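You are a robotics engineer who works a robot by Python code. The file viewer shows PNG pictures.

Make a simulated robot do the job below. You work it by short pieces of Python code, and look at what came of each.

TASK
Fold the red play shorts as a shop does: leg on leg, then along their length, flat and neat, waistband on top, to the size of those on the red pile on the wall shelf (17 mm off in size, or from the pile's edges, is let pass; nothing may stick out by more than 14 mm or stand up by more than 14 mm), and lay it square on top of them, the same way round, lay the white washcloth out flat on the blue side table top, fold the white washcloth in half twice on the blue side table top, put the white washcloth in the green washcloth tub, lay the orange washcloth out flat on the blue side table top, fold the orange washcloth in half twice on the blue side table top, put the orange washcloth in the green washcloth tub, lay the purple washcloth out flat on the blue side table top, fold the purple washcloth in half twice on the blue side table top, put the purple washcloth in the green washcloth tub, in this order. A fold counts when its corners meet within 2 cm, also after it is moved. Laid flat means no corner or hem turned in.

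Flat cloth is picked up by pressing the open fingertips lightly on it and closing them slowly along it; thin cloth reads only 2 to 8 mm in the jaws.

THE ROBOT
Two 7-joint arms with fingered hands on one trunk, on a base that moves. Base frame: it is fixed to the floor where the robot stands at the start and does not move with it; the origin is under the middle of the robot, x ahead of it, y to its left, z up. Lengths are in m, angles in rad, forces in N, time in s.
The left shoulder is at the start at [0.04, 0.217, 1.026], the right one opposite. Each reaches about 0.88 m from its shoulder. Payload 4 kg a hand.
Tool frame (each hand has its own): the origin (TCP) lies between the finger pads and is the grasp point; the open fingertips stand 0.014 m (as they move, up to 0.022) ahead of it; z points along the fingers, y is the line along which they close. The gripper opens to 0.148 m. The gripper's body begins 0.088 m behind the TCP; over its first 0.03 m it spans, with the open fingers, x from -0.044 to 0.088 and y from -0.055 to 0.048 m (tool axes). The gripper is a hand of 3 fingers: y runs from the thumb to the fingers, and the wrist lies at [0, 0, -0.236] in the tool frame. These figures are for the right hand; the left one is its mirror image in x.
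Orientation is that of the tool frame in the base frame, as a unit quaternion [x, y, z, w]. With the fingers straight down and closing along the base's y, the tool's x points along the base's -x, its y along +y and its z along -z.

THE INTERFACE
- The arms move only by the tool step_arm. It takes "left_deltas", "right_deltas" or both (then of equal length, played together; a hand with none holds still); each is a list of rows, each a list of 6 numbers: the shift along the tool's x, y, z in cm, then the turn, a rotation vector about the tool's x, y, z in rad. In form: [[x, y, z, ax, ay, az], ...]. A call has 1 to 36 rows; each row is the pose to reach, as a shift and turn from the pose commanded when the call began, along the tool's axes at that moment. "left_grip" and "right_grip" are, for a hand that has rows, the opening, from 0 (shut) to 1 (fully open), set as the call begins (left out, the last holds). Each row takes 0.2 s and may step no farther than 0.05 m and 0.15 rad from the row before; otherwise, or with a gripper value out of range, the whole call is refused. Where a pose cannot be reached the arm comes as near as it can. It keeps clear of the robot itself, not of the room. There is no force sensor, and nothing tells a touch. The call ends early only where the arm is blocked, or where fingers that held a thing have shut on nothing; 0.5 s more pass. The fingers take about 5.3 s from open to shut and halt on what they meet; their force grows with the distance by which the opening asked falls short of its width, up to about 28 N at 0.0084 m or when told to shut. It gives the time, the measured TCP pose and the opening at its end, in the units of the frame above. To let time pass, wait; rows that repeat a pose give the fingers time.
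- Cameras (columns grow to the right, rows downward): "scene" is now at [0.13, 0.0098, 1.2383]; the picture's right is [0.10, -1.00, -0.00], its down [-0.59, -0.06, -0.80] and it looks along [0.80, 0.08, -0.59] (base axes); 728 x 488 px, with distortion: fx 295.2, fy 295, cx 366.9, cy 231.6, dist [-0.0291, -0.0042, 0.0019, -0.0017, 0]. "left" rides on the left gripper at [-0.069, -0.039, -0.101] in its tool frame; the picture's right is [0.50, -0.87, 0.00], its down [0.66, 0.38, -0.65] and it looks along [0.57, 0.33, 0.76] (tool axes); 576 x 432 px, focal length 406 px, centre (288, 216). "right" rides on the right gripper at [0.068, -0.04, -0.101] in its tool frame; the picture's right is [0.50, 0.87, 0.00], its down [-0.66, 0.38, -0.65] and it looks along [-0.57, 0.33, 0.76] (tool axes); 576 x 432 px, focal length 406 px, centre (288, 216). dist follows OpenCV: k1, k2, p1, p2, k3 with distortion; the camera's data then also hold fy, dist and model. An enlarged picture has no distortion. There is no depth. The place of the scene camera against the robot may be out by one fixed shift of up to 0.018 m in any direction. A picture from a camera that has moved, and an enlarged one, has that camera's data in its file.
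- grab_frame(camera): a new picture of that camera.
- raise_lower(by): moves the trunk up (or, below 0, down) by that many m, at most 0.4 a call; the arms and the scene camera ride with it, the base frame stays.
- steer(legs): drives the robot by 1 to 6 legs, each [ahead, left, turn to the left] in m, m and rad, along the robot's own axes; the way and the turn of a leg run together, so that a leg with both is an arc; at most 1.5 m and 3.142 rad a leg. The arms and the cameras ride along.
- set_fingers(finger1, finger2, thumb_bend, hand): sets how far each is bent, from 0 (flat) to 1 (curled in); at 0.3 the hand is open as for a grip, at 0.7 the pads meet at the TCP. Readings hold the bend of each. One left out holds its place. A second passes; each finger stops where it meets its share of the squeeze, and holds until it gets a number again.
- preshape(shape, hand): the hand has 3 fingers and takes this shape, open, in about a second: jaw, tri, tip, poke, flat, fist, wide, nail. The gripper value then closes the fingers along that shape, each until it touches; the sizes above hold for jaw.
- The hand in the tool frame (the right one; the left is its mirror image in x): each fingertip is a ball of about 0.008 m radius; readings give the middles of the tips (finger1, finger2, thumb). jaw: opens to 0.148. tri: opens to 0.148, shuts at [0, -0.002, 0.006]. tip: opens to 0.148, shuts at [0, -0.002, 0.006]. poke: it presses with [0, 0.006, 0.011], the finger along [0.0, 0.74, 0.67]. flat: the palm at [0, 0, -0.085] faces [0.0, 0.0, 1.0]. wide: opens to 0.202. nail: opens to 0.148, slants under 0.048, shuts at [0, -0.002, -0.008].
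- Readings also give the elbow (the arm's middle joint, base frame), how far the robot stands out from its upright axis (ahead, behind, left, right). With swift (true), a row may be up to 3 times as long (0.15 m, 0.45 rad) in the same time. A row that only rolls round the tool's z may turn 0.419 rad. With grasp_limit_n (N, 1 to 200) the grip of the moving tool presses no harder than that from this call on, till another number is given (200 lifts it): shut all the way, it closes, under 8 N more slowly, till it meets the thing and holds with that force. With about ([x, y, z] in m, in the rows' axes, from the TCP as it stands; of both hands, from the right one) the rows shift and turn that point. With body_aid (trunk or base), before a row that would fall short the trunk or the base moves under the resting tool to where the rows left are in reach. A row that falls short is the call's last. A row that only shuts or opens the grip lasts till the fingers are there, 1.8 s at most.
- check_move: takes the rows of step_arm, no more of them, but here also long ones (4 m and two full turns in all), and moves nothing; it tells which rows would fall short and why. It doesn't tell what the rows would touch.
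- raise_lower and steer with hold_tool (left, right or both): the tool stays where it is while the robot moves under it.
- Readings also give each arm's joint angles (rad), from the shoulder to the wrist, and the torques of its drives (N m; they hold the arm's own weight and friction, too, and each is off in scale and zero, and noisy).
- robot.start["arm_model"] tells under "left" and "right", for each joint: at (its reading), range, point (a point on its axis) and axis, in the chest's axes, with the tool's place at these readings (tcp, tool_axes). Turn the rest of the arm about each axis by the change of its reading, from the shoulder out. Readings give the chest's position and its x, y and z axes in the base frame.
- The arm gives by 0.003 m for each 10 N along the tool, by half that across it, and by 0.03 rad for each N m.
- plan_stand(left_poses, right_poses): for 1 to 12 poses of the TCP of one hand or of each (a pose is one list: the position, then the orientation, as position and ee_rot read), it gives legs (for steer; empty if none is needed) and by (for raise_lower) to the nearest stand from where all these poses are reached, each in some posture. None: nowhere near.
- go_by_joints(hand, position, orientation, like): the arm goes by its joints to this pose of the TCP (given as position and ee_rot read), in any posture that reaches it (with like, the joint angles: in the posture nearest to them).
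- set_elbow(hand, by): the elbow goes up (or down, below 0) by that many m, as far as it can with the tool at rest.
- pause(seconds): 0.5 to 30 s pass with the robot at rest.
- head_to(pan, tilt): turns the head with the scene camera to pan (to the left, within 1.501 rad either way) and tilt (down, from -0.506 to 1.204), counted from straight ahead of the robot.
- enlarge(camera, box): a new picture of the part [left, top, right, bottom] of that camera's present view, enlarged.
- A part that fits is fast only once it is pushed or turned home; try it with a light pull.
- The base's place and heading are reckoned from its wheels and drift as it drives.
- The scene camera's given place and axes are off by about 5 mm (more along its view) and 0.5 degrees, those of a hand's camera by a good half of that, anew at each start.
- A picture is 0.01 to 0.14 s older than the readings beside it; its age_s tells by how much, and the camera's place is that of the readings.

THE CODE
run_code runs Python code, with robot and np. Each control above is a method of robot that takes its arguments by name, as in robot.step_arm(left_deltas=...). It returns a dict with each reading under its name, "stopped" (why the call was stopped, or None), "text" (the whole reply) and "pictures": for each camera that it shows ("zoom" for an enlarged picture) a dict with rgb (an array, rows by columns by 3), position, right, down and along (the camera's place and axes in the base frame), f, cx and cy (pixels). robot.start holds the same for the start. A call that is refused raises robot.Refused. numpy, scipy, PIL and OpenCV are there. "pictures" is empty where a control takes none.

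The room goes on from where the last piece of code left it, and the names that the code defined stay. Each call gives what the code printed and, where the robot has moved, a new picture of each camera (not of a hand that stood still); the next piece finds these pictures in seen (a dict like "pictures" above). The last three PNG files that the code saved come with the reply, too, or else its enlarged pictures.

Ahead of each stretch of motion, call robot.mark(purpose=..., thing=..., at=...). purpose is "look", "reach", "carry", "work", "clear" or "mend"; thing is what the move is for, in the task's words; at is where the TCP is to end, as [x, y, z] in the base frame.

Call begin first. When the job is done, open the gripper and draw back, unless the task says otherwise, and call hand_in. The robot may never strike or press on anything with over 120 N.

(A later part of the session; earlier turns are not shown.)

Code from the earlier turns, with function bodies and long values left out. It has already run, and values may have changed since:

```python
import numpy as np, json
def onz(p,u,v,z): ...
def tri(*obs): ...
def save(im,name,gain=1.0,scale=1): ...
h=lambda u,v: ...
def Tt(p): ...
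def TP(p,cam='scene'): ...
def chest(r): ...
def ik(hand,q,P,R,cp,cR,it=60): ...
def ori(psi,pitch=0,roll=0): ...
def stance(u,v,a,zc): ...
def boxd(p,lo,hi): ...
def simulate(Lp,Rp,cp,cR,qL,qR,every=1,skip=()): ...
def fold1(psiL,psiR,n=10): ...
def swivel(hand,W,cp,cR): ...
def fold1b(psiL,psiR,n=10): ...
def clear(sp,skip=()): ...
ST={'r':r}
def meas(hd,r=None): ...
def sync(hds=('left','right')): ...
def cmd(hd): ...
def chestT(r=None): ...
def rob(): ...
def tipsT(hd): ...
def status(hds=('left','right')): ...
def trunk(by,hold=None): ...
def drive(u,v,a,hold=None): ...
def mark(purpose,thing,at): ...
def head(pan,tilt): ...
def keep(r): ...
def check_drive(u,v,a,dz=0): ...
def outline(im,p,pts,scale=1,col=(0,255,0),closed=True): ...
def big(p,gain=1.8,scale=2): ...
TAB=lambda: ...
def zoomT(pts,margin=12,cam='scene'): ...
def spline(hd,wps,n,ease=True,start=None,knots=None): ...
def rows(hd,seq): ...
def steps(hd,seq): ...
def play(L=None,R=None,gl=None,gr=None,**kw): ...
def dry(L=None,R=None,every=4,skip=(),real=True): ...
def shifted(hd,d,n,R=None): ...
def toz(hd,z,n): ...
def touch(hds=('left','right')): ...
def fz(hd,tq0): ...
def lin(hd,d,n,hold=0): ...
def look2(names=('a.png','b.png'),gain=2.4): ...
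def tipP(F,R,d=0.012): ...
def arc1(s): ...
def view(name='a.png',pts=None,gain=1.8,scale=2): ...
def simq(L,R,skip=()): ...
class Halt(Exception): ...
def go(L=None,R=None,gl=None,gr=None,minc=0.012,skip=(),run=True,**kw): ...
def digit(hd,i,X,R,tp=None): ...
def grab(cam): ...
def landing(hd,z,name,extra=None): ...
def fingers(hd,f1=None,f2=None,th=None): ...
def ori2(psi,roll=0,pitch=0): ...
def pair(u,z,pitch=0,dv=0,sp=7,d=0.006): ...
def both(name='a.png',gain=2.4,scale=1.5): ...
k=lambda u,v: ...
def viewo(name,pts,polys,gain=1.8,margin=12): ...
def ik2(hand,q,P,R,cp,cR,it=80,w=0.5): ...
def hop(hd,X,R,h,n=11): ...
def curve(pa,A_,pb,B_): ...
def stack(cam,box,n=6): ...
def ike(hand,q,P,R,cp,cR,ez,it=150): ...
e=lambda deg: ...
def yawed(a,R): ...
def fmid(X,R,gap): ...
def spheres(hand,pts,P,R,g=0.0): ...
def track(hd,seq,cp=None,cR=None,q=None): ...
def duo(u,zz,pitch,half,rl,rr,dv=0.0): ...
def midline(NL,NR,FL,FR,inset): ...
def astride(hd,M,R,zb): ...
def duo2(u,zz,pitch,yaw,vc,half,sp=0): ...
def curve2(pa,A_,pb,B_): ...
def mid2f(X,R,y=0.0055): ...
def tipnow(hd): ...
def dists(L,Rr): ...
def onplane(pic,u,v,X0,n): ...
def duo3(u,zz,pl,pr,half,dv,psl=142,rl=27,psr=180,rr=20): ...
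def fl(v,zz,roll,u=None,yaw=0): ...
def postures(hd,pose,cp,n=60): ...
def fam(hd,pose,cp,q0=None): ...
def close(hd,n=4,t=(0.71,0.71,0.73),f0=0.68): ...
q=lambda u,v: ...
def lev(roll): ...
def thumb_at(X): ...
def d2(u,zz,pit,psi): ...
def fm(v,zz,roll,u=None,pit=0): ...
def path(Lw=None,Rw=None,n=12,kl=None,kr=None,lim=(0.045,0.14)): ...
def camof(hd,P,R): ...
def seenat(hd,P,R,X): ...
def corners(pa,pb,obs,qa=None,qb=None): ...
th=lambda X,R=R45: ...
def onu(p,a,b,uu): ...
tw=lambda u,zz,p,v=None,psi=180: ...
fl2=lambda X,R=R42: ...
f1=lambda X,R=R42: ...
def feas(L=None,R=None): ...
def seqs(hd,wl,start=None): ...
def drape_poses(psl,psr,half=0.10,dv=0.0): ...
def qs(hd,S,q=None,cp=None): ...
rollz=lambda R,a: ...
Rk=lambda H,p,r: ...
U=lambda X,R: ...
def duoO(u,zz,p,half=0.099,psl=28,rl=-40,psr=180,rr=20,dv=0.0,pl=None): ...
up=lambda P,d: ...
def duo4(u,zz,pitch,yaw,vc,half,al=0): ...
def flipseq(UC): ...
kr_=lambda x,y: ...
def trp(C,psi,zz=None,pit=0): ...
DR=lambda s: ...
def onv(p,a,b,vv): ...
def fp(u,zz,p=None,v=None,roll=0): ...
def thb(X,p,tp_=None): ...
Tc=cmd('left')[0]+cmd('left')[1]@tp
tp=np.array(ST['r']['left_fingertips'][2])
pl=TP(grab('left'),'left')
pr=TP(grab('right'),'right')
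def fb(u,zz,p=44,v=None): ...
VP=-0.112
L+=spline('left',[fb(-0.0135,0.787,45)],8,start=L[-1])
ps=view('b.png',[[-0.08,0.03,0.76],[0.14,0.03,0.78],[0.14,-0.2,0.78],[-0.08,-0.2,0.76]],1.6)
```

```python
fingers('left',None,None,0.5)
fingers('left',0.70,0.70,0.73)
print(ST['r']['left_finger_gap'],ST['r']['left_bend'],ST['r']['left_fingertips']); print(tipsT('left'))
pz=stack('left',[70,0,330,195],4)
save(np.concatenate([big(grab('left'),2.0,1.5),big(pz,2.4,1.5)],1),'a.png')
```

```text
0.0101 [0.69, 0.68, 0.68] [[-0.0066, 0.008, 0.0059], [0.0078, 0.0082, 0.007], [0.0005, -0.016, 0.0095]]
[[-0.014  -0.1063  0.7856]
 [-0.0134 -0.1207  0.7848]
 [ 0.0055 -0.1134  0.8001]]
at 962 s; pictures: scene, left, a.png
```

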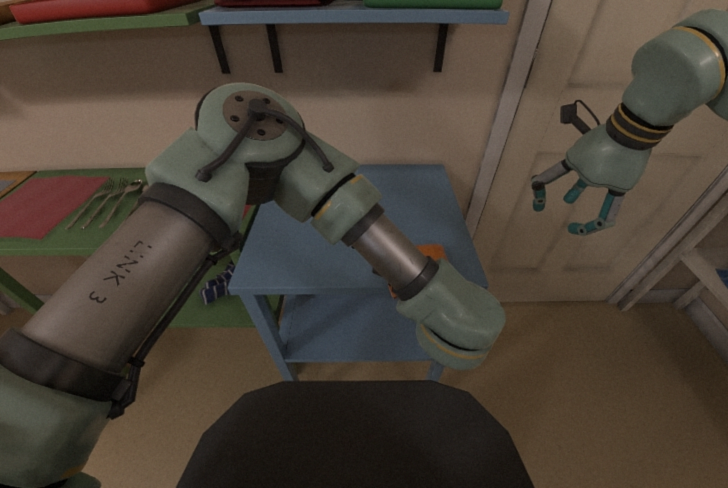

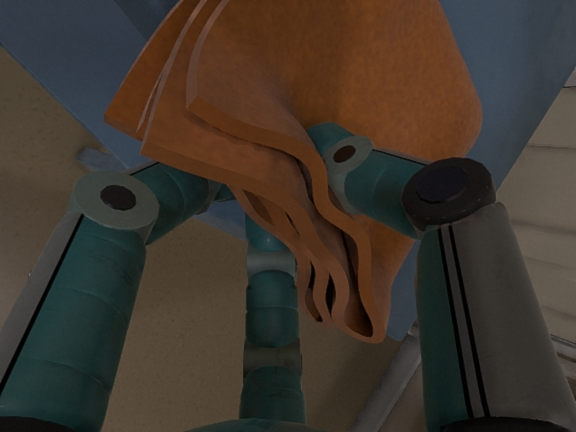

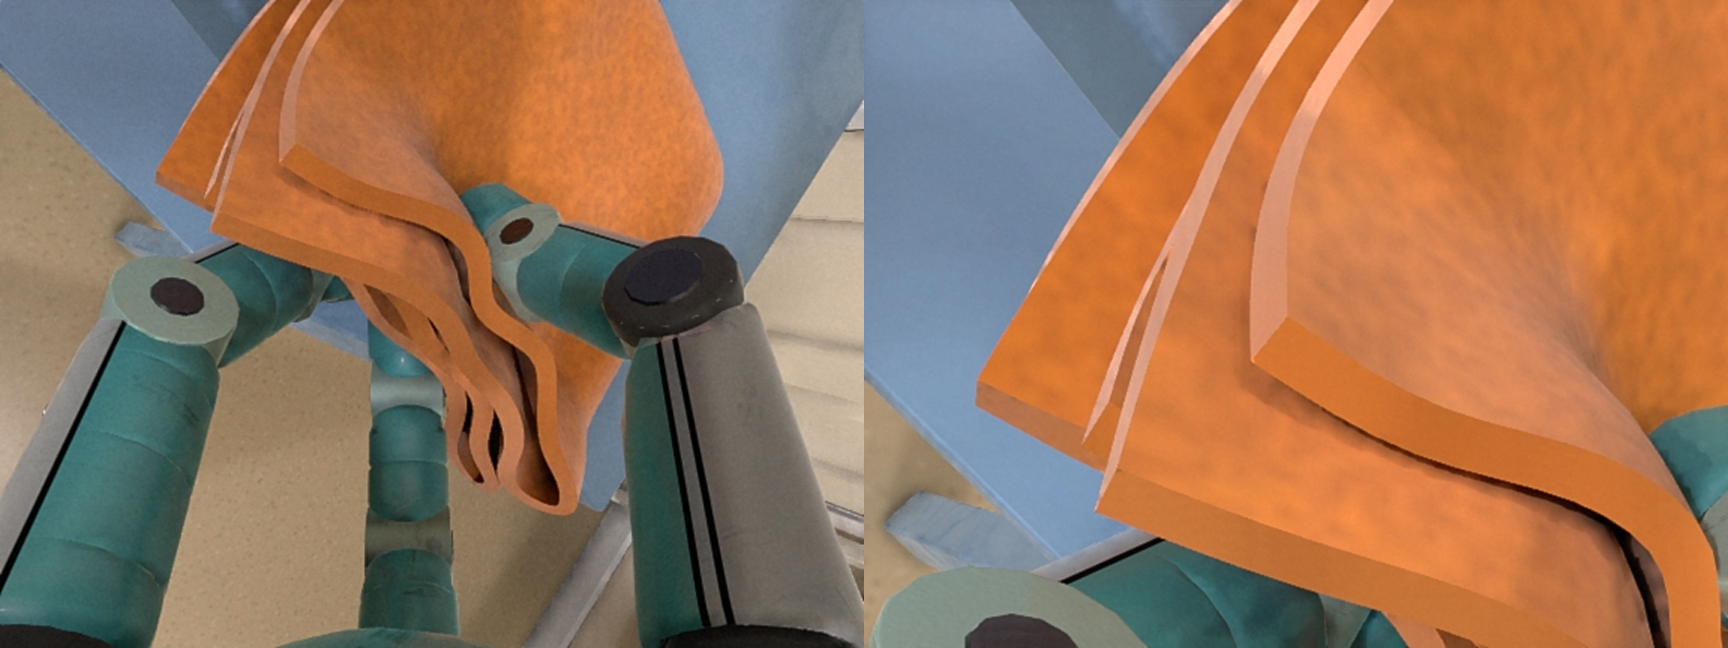

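```python
mark('carry','orange washcloth',[0.305,-0.125,1.255])
L=spline('left',[fp(0.0,0.825,42,VP),fp(0.02,0.865,34,VP),fp(0.04,0.905,28,VP),fp(0.04,0.96,30,VP),fp(0.025,1.03,38,-0.06)],18)
R=spline('right',[tipP([0.02,-0.29,1.03],ori2(190,15,25),0.006)],18)
go(L,R); status()
both('a.png',1.8)
p=TP(grab('scene')); print([np.round(onz(p,690,255,z),2) for z in(0.3,0.6,0.9)],np.round(onz(p,622,305,0),2))
```

```text
plan: rows 18 room (0.083, 'top', 15, 'left', 0) arms (0.117, 15, 16, 11) ik 0.0002
left tcp [ 0.0228 -0.0612  1.035 ] err mm [ 1.5 -1.2  0.3] rot 0.005 gap 0.0099 bend [0.68, 0.68, 0.69] 
   q [2.206, 0.091, -1.651, 1.847, -2.192, 1.81, 1.189] elb [-0.123  0.217  1.254] (0.22, 'shelf', 18)
right tcp [ 0.0198 -0.2914  1.0346] err mm [ 2.3  0.1 -0.7] rot 0.002 gap 0.0521 bend [0.56, 0.56, 0.56] 
   q [2.288, 1.115, -1.798, 1.948, -1.752, 1.62, 0.133] elb [-0.276 -0.534  1.155] (0.219, 'shelf', 18)
arms 0.160 t 966.2 chest z 1.0371 robot [-0.4572  0.001  -0.007 ] stopped None
[array([ 0.49, -1.48,  0.3 ]), array([ 0.23, -1.01,  0.6 ]), array([-0.03, -0.55,  0.9 ])] [ 0.43 -1.29  0.  ]
at 967 s; pictures: scene, right, left, a.png
```

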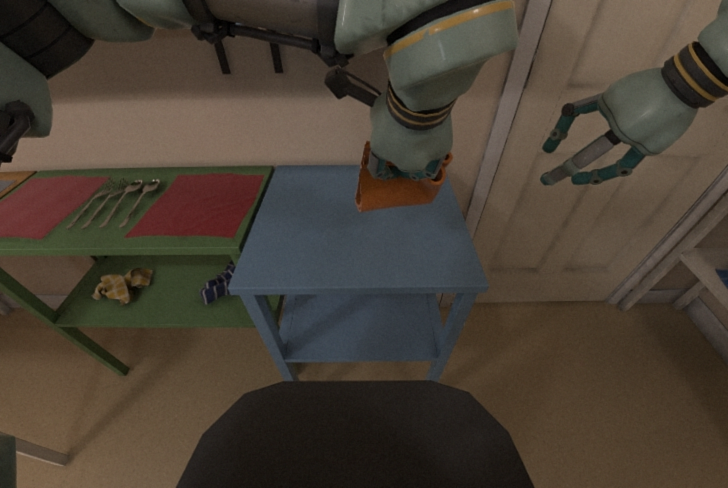

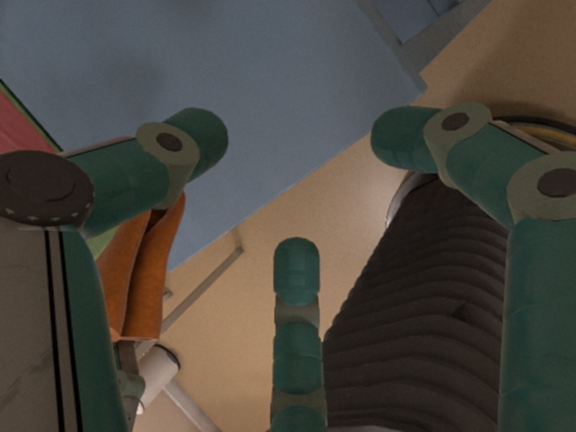

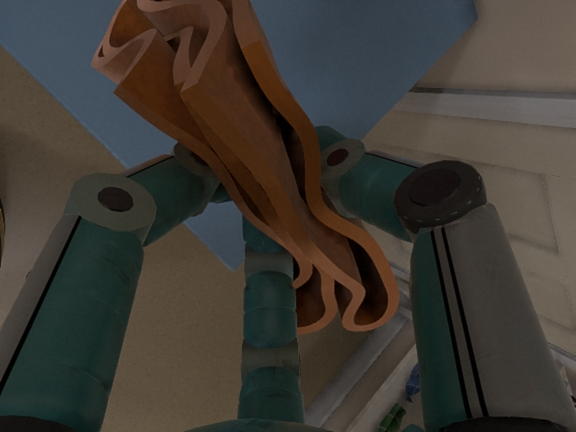

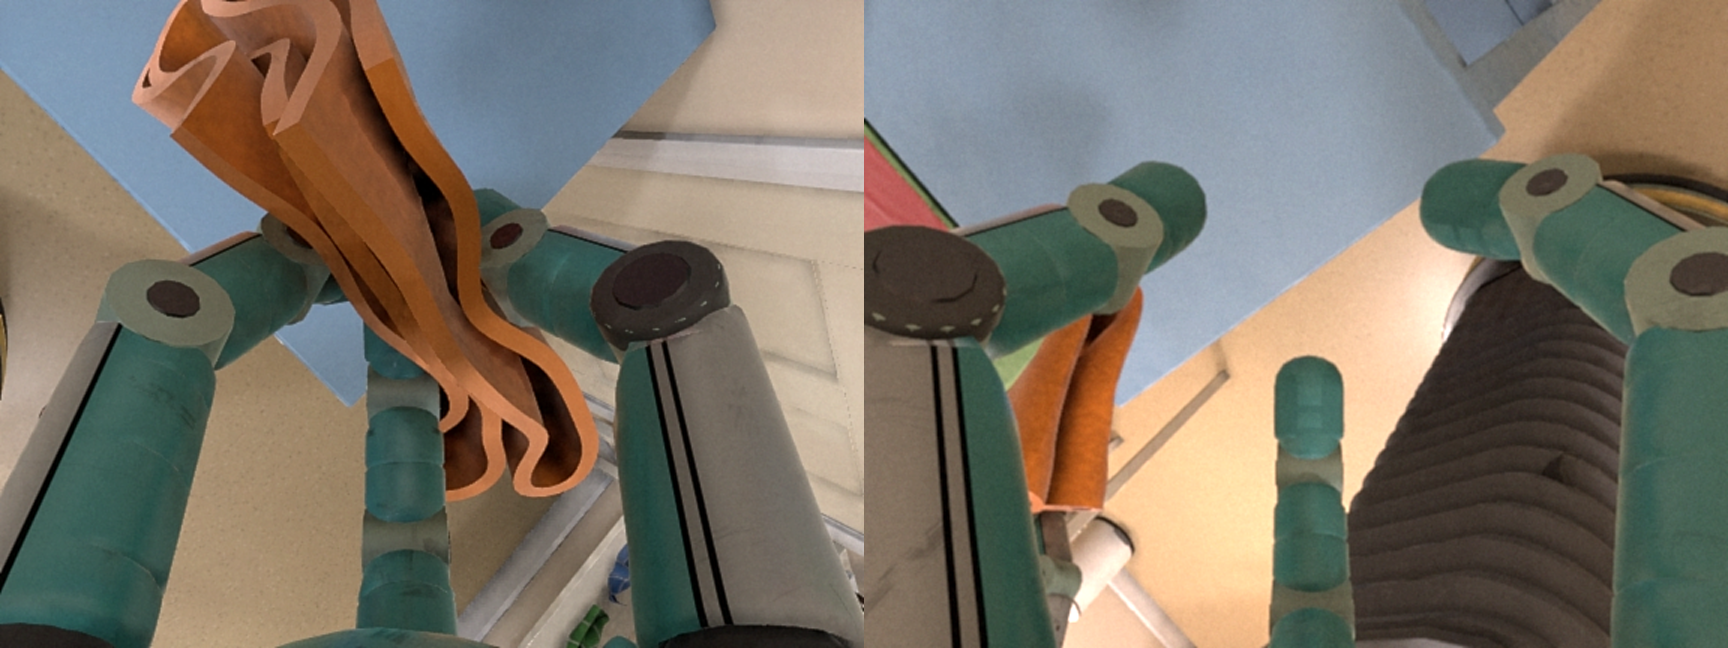

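```python
print(check_drive(-0.457,0.001,-0.007,0.295))
r=trunk(0.295); print(r['text'][:200]); print(check_drive(-0.327,-0.09,0))
c=check_drive(-0.327,-0.09,0)
assert c[0]>0.03
r=drive(-0.327,-0.09,0); print(r['stopped']); status()
ps=view('b.png',[[0.1,0.05,1.18],[0.45,0.05,1.3],[0.45,-0.3,1.3],[0.1,-0.3,1.18]],1.6)
both('a.png',1.8)
```

```text
(0.193, 'shelf', 17, 'left', np.float64(0.45))
time: 971.4
left_position: [0.3948, -0.0038, 1.3277]
left_ee_rot: [-0.592, 0.738, -0.252, 0.205]
left_finger_gap: 0.0099
left_shape: fingers
left_bend: [0.68, 0.68, 0.69]
left_fingertips: [[-0.0078, 0
(0.093, 'tubF', 17, 'left', np.float64(1.0))
None
left tcp [ 0.1522 -0.1414  1.3293] err mm [0. 0. 0.] rot 0.000 gap 0.0099 bend [0.68, 0.68, 0.69] 
   q [2.215, 0.094, -1.653, 1.854, -2.182, 1.806, 1.196] elb [0.004 0.136 1.55 ] (0.095, 'tubF', 17)
right tcp [ 0.1513 -0.3715  1.3291] err mm [0. 0. 0.] rot 0.000 gap 0.0521 bend [0.56, 0.56, 0.56] 
   q [2.302, 1.115, -1.808, 1.955, -1.747, 1.616, 0.138] elb [-0.141 -0.618  1.45 ] (0.155, 'tubF', 17)
arms 0.160 t 973.7 chest z 1.3299 robot [-0.3287 -0.0868  0.007 ] stopped None
at 974 s; pictures: scene, right, left, b.png, a.png
```

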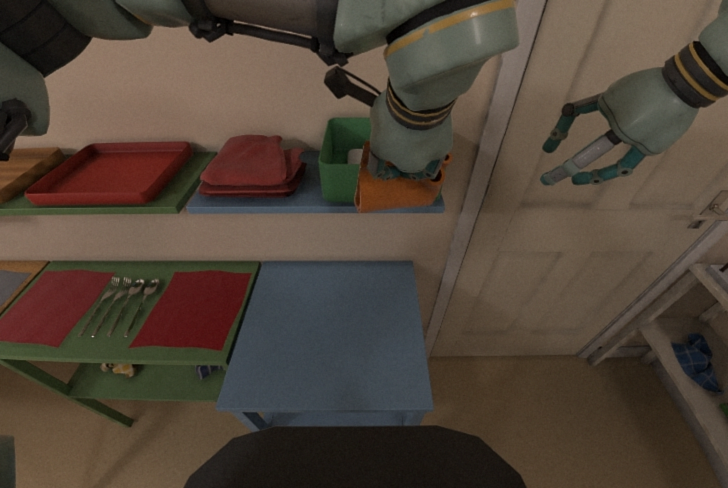

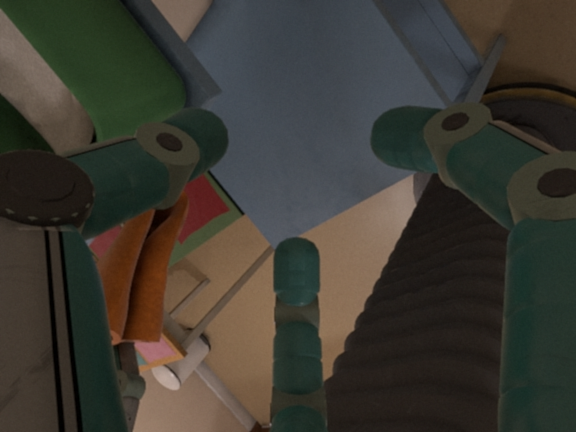

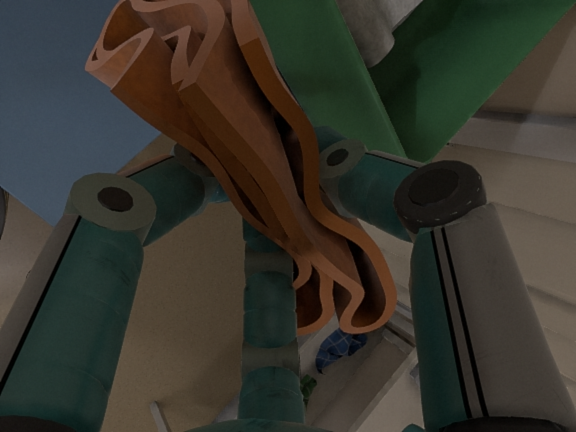

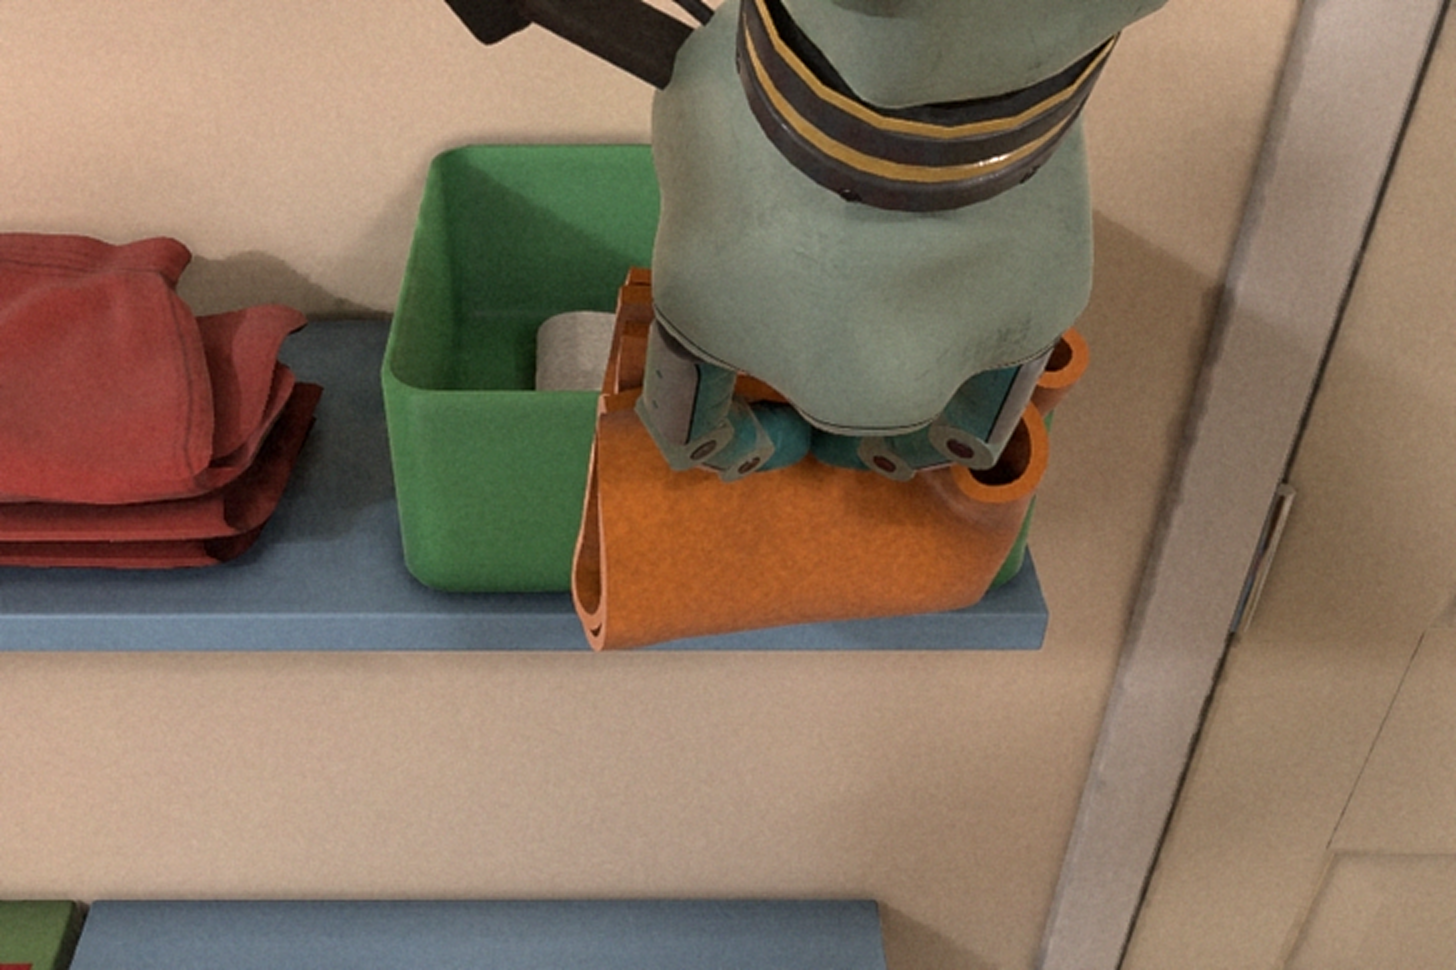

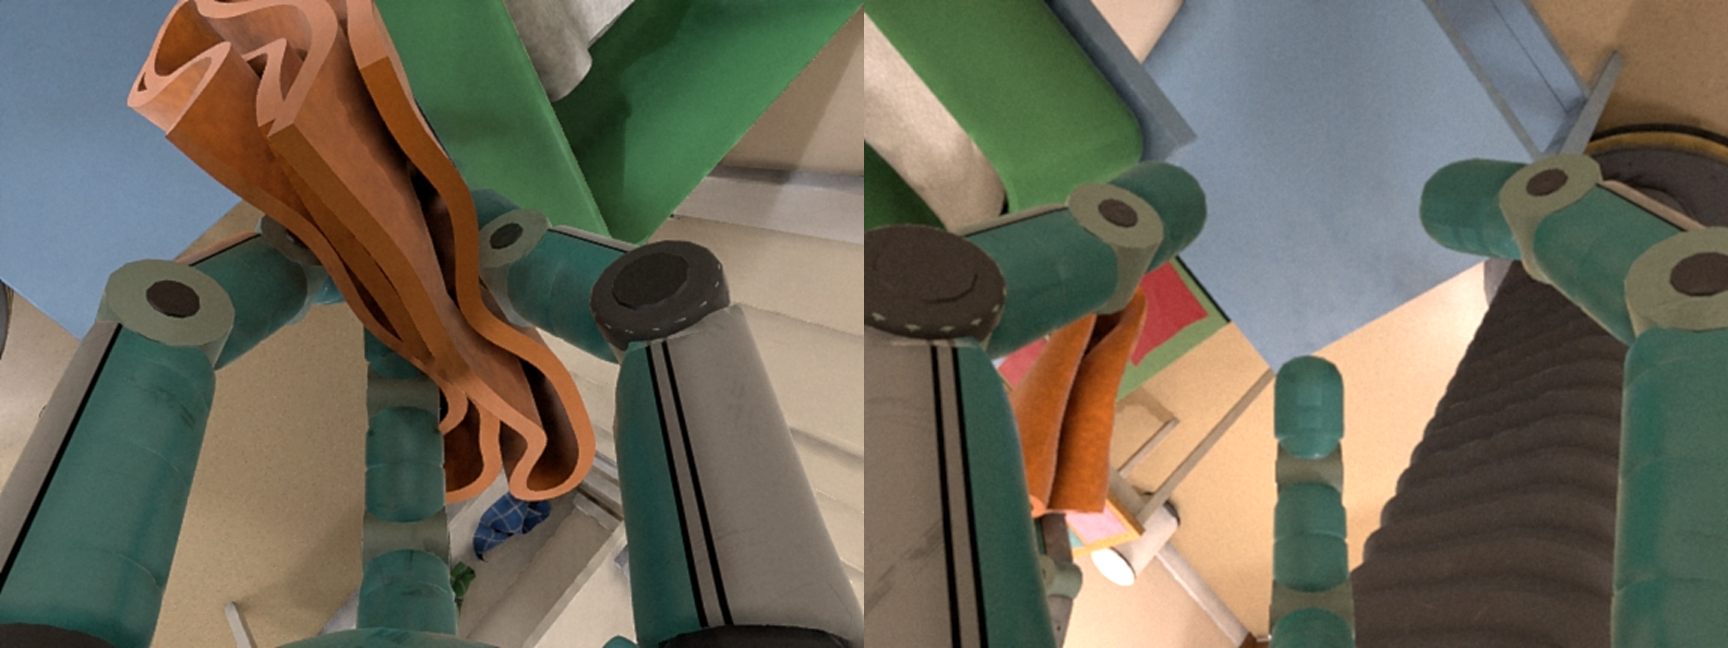

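```python
print('front rim',np.round(onz(ps,*h(520,392),1.274),4),'back rim',np.round(onz(ps,*h(560,146),1.274),4),'left rim',np.round(onz(ps,*h(385,350),1.274),4),np.round(onz(ps,*h(424,190),1.274),4))
print('shelf edge',np.round(onz(ps,*h(300,612),1.19),4),np.round(onz(ps,*h(1048,612),1.19),4),'table back',np.round(onz(ps,*h(878,901),0.78),4))
print('white nose',np.round(onz(ps,*h(537,345),1.21),4),np.round(onz(ps,*h(585,311),1.218),4))
pl=TP(grab('left'),'left'); pr=TP(grab('right'),'right')
print('L cam front rim',[np.round(onz(pl,*k(*x),1.274),4) for x in[(500,25),(600,215)]],'right rim',[np.round(onz(pl,*k(*x),1.274),4) for x in[(700,180),(850,10)]])
print('nose left',tri((ps,*h(597,648)),(pl,*k(137,100))))
print('nose right',tri((ps,*h(985,600)),(pr,*kr_(1135,292))))
print(tipnow('left'))
```

```text
front rim [ 0.243  -0.0585  1.274 ] back rim [ 0.4423 -0.0643  1.274 ] left rim [ 0.2707 -0.0106  1.274 ] [ 0.399  -0.0111  1.274 ]
shelf edge [0.2323 0.0253 1.19  ] [ 0.2319 -0.246   1.19  ] table back [ 0.4476 -0.2516  0.78  ]
white nose [ 0.3895 -0.0541  1.21  ] [ 0.4042 -0.0745  1.218 ]
L cam front rim [array([ 0.2408, -0.1305,  1.274 ]), array([ 0.2458, -0.2109,  1.274 ])] right rim [array([ 0.299 , -0.2372,  1.274 ]), array([ 0.417 , -0.2341,  1.274 ])]
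nose left (array([ 0.1458, -0.0872,  1.2455]), [0.0019, 0.0019])
nose right (array([ 0.1855, -0.2071,  1.236 ]), [0.0035, 0.0035])
[ 0.1559 -0.1413  1.3246]
at 974 s; pictures: none, as the robot has not moved
```

```python
VT=-0.120
def ft(u,zz,p,v=None,yaw=0): return tipP([u,VT if v is None else v,zz],yawed(yaw,ori2(180,0,p)),0.006)
for pos,o in [([0.33,-0.275,1.335],(155,25,15)),([0.34,-0.27,1.35],(160,20,15)),([0.33,-0.28,1.33],(160,30,15))]:
    O=tipP(pos,ori2(*o),0.006)
    print(pos,o,[seenat('right',*O,np.array(X))[1].tolist() for X in[(0.39,-0.19,1.22),(0.39,-0.07,1.22),(0.28,-0.19,1.23),(0.28,-0.07,1.23),(0.33,-0.12,1.3)]],seenat('right',*O,np.array([0.3,-0.1,1.2]))[0])
OB=tipP([0.33,-0.285,1.335],ori2(158,27,15),0.006)
L,R=path([ft(0.165,1.375,40,-0.135),ft(0.23,1.395,42,-0.126),ft(0.32,1.385,36),ft(0.362,1.345,28)],[tipP([0.25,-0.335,1.345],ori2(170,22,20),0.006),OB],18)
go(L,R,run=False)
```

```text
[0.33, -0.275, 1.335] (155, 25, 15) [[242.0, 75.0], [245.0, 171.0], [405.0, 136.0], [359.0, 216.0], [286.0, 251.0]] [ 0.321 -0.392  1.398]
[0.34, -0.27, 1.35] (160, 20, 15) [[260.0, 77.0], [247.0, 178.0], [414.0, 145.0], [357.0, 229.0], [290.0, 253.0]] [ 0.335 -0.38   1.425]
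[0.33, -0.28, 1.33] (160, 30, 15) [[238.0, 60.0], [234.0, 151.0], [396.0, 138.0], [343.0, 205.0], [270.0, 239.0]] [ 0.33  -0.401  1.385]
plan: rows 18 room (0.07, 'tubR', 17, 'right', 17) arms (0.115, 15, 16, 17) ik 0.0002
at 974 s; pictures: scene
```

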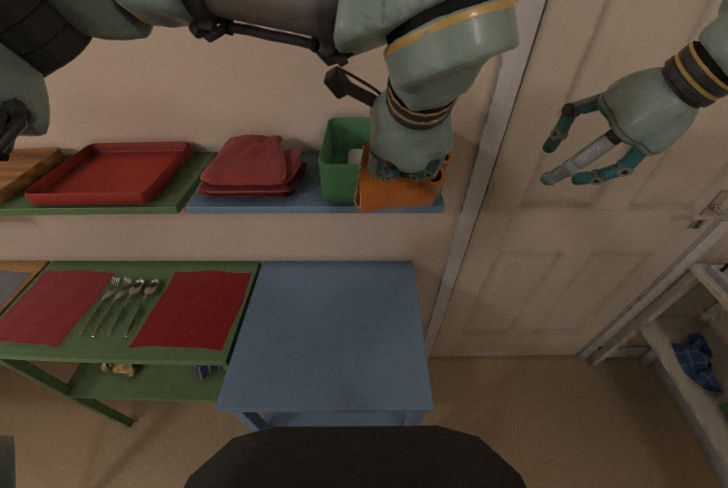

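```python
OB=tipP([0.335,-0.275,1.36],ori2(160,18,15),0.006)
L,R=path([ft(0.165,1.375,40,-0.135),ft(0.23,1.395,42,-0.126),ft(0.32,1.385,36),ft(0.362,1.345,28)],[tipP([0.25,-0.335,1.355],ori2(170,18,20),0.006),OB],18)
go(L,R,gr=0.075); status()
ps=view('b.png',[[0.2,0.02,1.18],[0.45,0.02,1.38],[0.45,-0.28,1.38],[0.2,-0.28,1.18]],1.6)
both('a.png',1.8)
```

```text
plan: rows 18 room (0.075, 'wall', 17, 'left', 17) arms (0.09, 15, 16, 17) ik 0.0002
left tcp [ 0.36   -0.1195  1.3499] err mm [ 0.8  0.5 -0.4] rot 0.004 gap 0.0099 bend [0.68, 0.68, 0.69] 
   q [2.04, -0.143, -1.766, 0.637, -1.96, 1.724, 0.237] elb [0.034 0.051 1.487] (0.074, 'wall', 17)
right tcp [ 0.3341 -0.2773  1.3643] err mm [ 0.5 -0.4 -1.2] rot 0.003 gap 0.0746 bend [0.5, 0.5, 0.5] 
   q [2.089, 0.435, -1.82, 0.845, -1.59, 1.812, 0.173] elb [ 0.018 -0.429  1.494] (0.086, 'tubR', 17)
arms 0.090 t 979.2 chest z 1.33 robot [-0.3288 -0.0868  0.007 ] stopped None
at 979 s; pictures: scene, right, left, b.png, a.png
```

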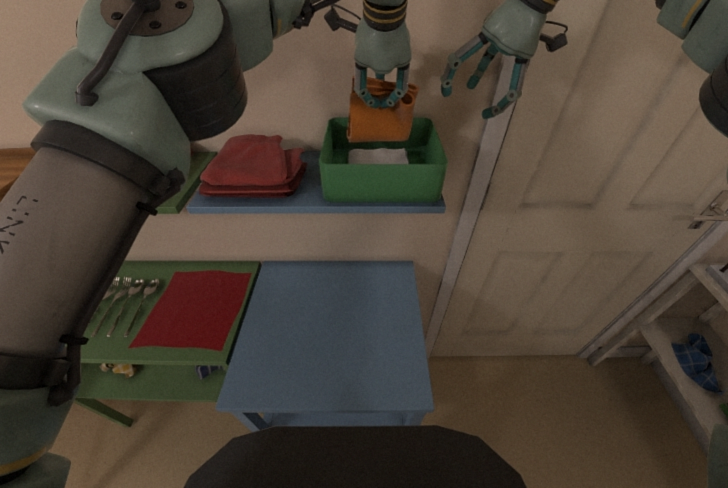

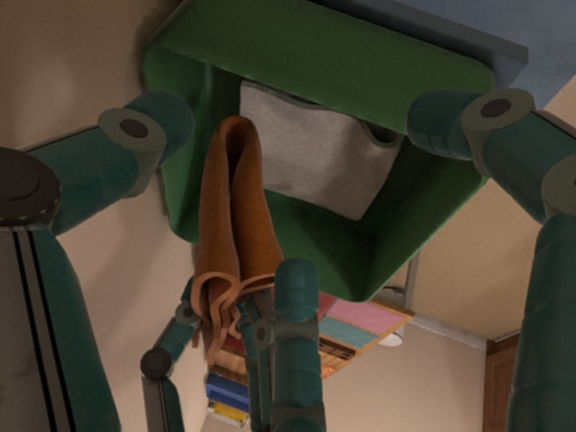

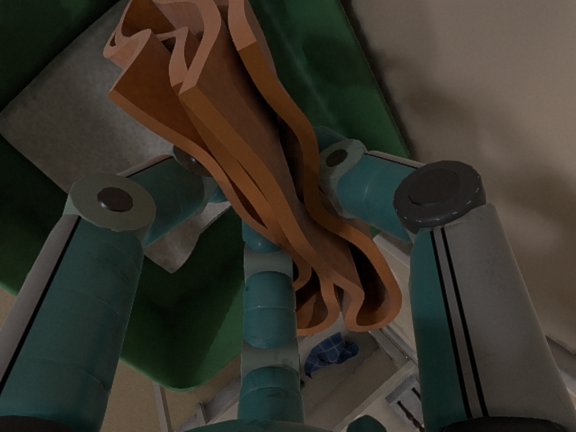

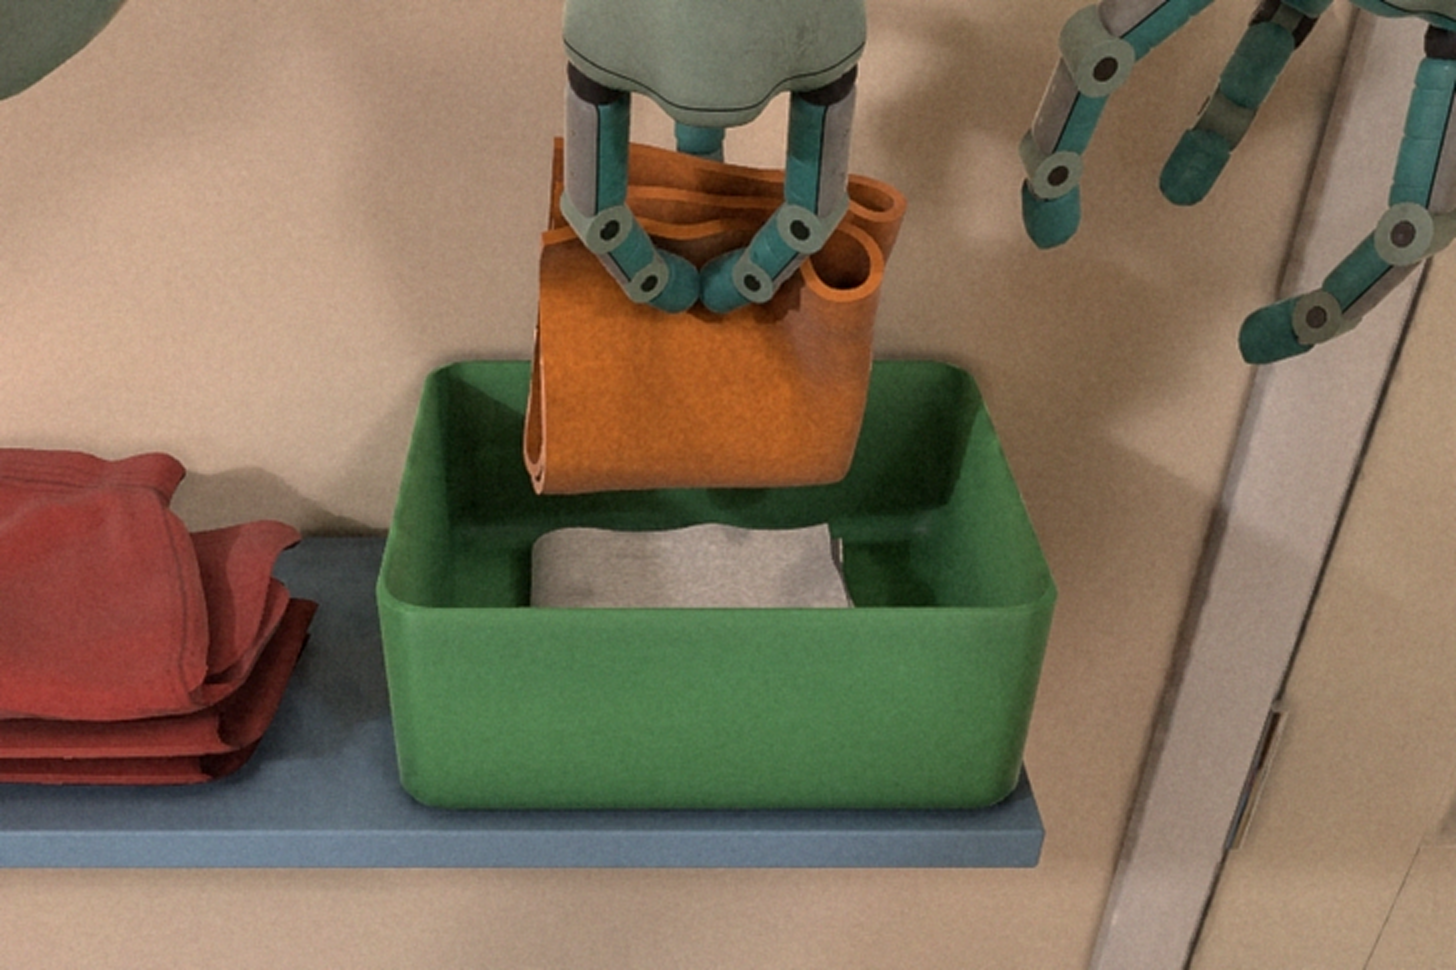

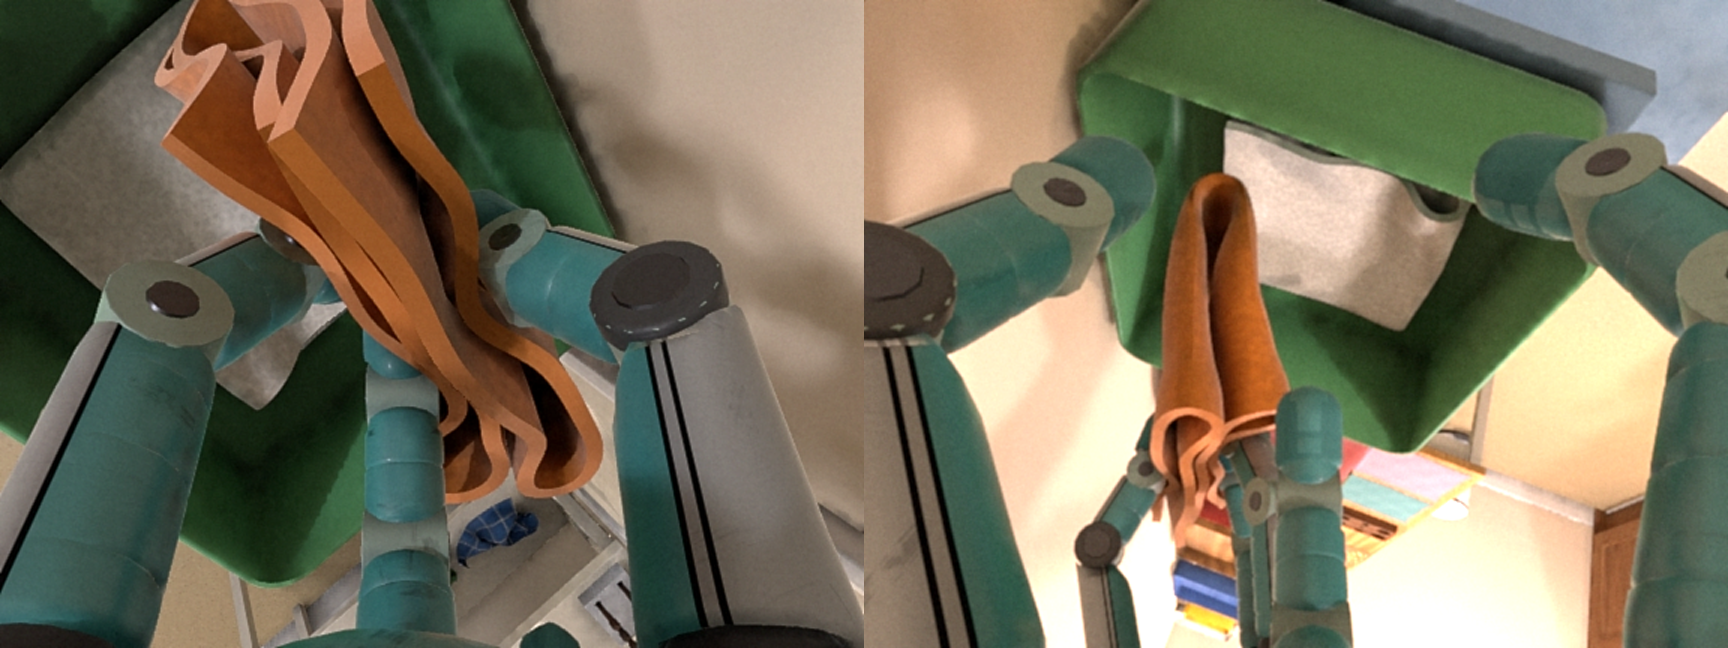

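```python
pl=TP(grab('left'),'left'); pr=TP(grab('right'),'right')
print('nose left',tri((ps,*h(537,490)),(pl,*k(160,72))))
print('nose right',tri((ps,*h(845,474)),(pr,*kr_(1220,178))))
print('top tube end',tri((ps,*h(900,205)),(pr,*kr_(1188,412))))
print('white top corner',tri((ps,*h(829,525)),(pr,*kr_(1226,128))))
print(tipnow('left'))
print(np.round(Tt(np.array(ST['r']['left_elbow'])),3) if 'left_elbow' in ST['r'] else [k_ for k_ in ST['r']])
```

```text
nose left (array([ 0.348 , -0.0625,  1.2636]), [0.0019, 0.0019])
nose right (array([ 0.3909, -0.1824,  1.2518]), [0.0032, 0.0032])
top tube end (array([ 0.3595, -0.1888,  1.364 ]), [0.0015, 0.0015])
white top corner (array([ 0.4014, -0.1805,  1.2215]), [0.0011, 0.0011])
[ 0.362 -0.12   1.345]
[0.032 0.051 1.487]
at 979 s; pictures: none, as the robot has not moved
```

```python
L=spline('left',[ft(0.384,1.332,28,yaw=-14),ft(0.387,1.312,28,yaw=-16),ft(0.379,1.300,28,yaw=-14),ft(0.358,1.289,28,yaw=-10)],14)
go(L,None); status(('left',))
ps=view('b.png',[[0.2,0.02,1.18],[0.45,0.02,1.38],[0.45,-0.28,1.38],[0.2,-0.28,1.18]],1.6)
both('a.png',1.8)
```

```text
plan: rows 14 room (0.038, 'wall', 18, 'left', 8) arms (0.091, 15, 16, 0) ik 0.0002
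left tcp [ 0.3552 -0.1193  1.2938] err mm [ 0.   0.2 -0.5] rot 0.008 gap 0.0099 bend [0.68, 0.67, 0.69] 
   q [1.957, 0.002, -1.724, 0.934, -1.965, 1.569, 0.302] elb [0.053 0.103 1.464] (0.069, 'tubF', 16)
t 983.2 chest z 1.33 robot [-0.3288 -0.0868  0.007 ] stopped None
at 983 s; pictures: scene, left, b.png, a.png
```

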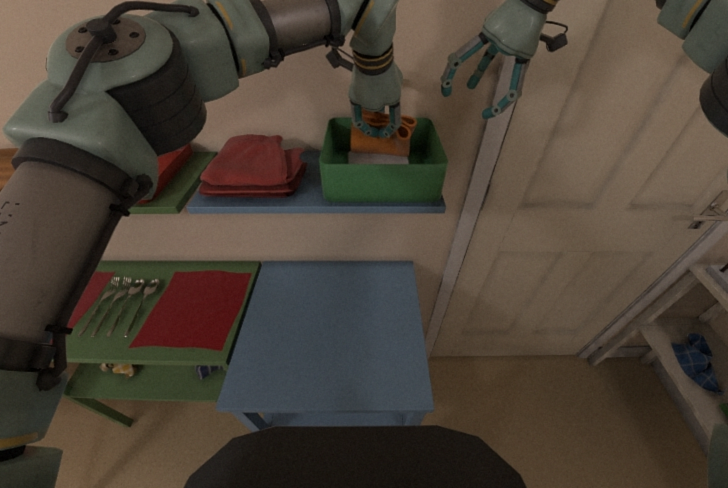

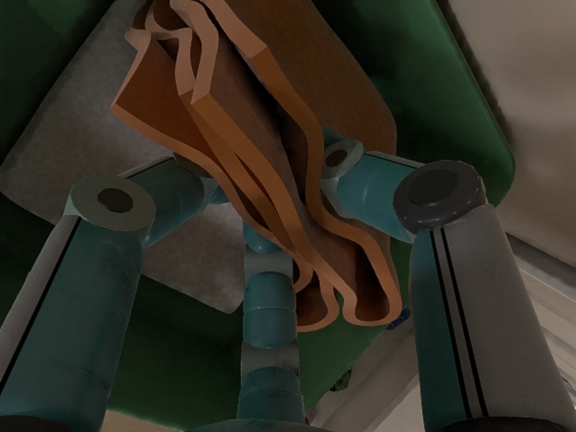

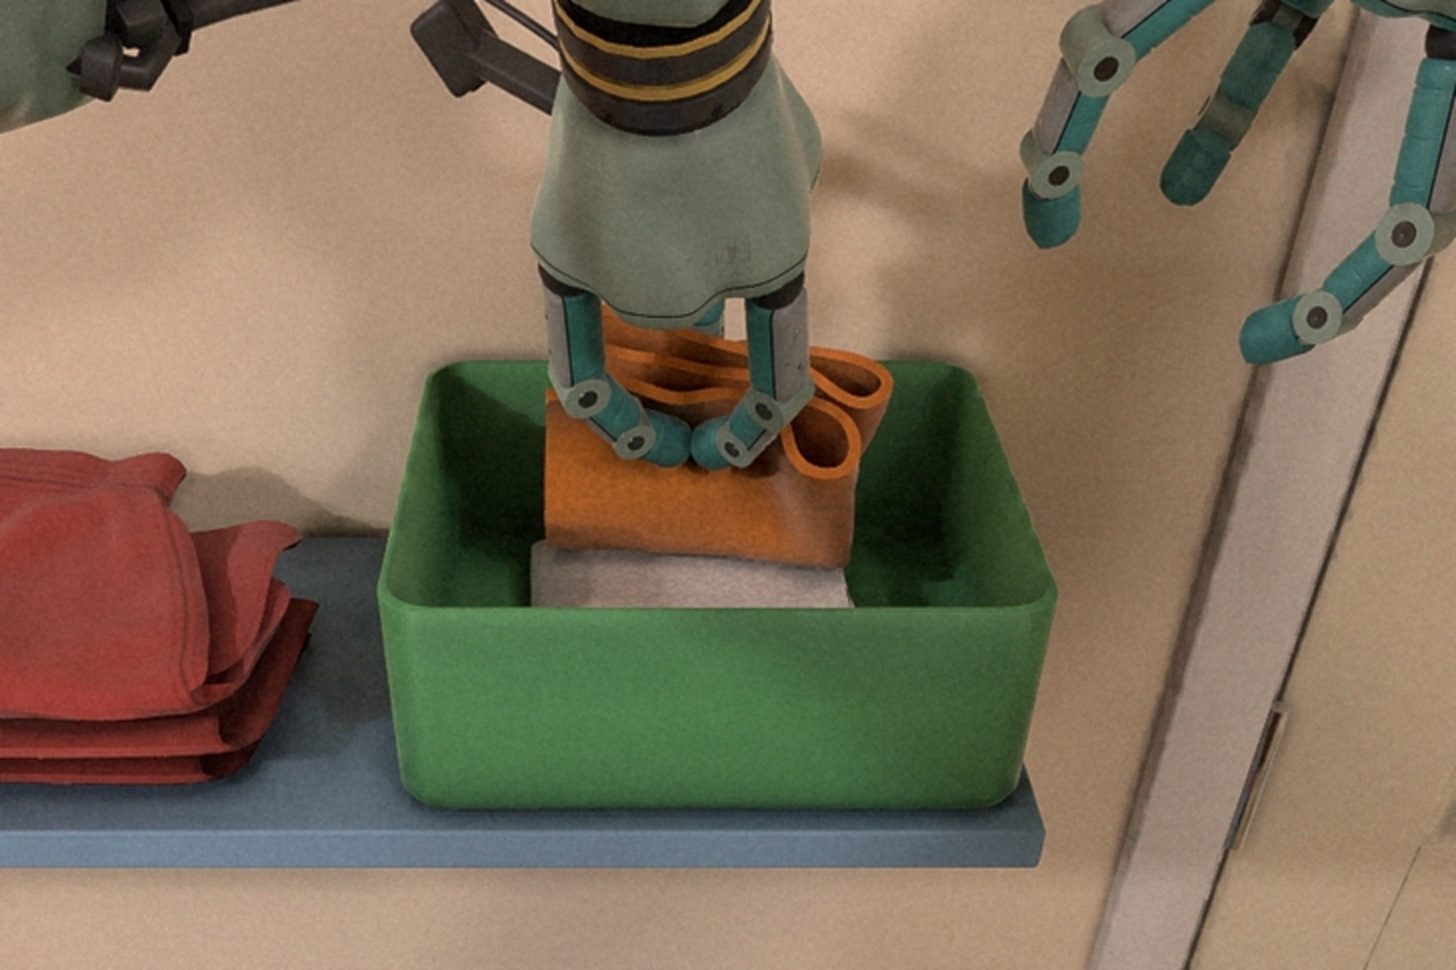

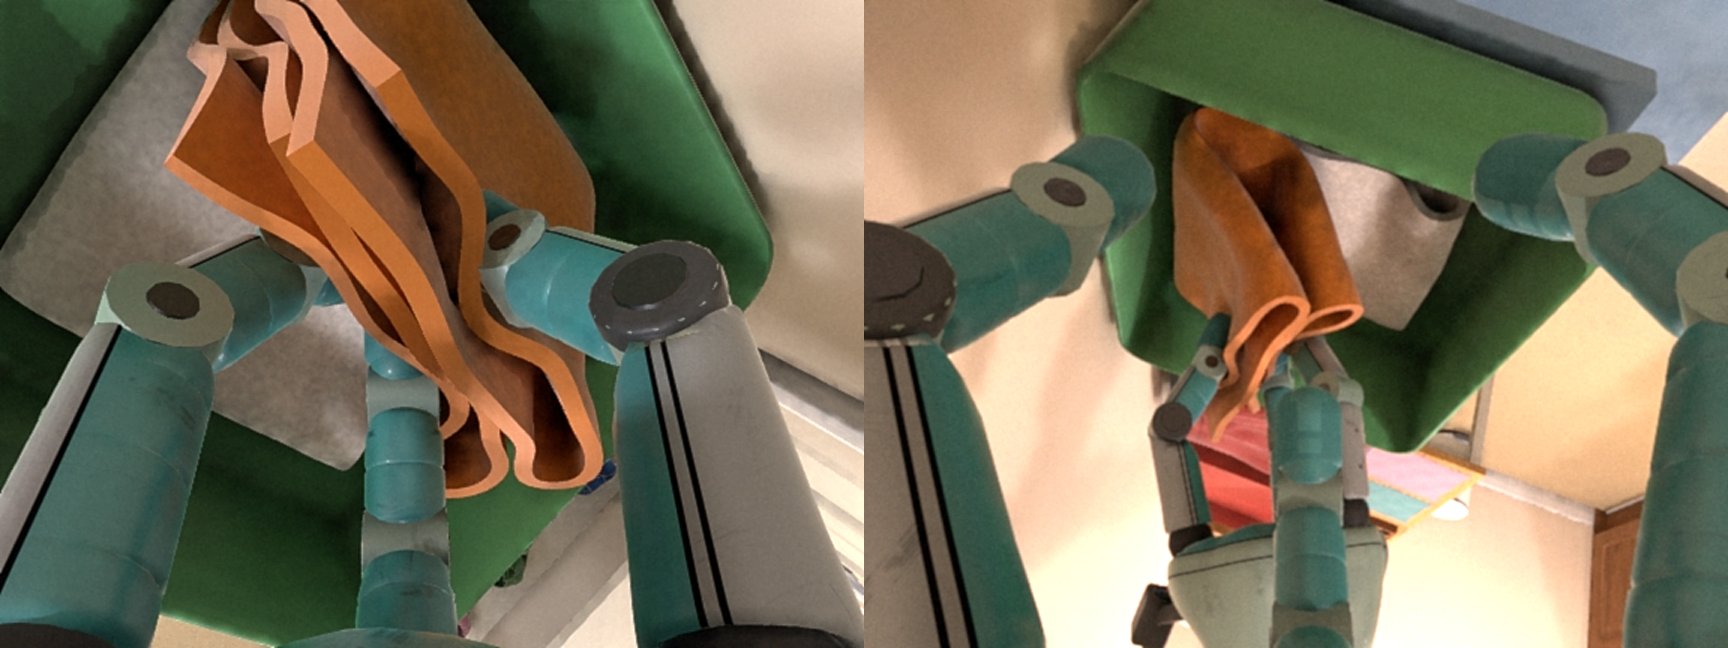

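```python
pl=TP(grab('left'),'left'); pr=TP(grab('right'),'right')
print('nose by right cam',[np.round(onz(pr,*kr_(*x),1.228),4) for x in[(1180,130),(1174,200),(1176,285)]])
print('nose by left cam',[np.round(onz(pl,*k(*x),1.228),4) for x in[(450,10),(580,170)]])
L=spline('left',[ft(0.338,1.277,27,yaw=-6),ft(0.322,1.264,26,yaw=-3)],7)
go(L,None,minc=0.0); status(('left',))
pl=TP(grab('left'),'left'); pr=TP(grab('right'),'right')
both('a.png',1.8)
```

```text
nose by right cam [array([ 0.4229, -0.174 ,  1.228 ]), array([ 0.4264, -0.1228,  1.228 ]), array([ 0.4256, -0.0398,  1.228 ])]
nose by left cam [array([ 0.4213, -0.1064,  1.228 ]), array([ 0.425 , -0.1783,  1.228 ])]
plan: rows 7 room (0.028, 'tubF', 16, 'left', 6) arms (0.098, 15, 17, 1) ik 0.0002
left tcp [ 0.3195 -0.12    1.2686] err mm [ 0.1 -0.1 -0.8] rot 0.003 gap 0.0099 bend [0.68, 0.67, 0.69] 
   q [1.965, 0.033, -1.754, 1.136, -2.019, 1.616, 0.571] elb [0.053 0.115 1.466] (0.028, 'tubF', 16)
t 985.1 chest z 1.33 robot [-0.3288 -0.0868  0.007 ] stopped None
at 985 s; pictures: scene, left, a.png
```

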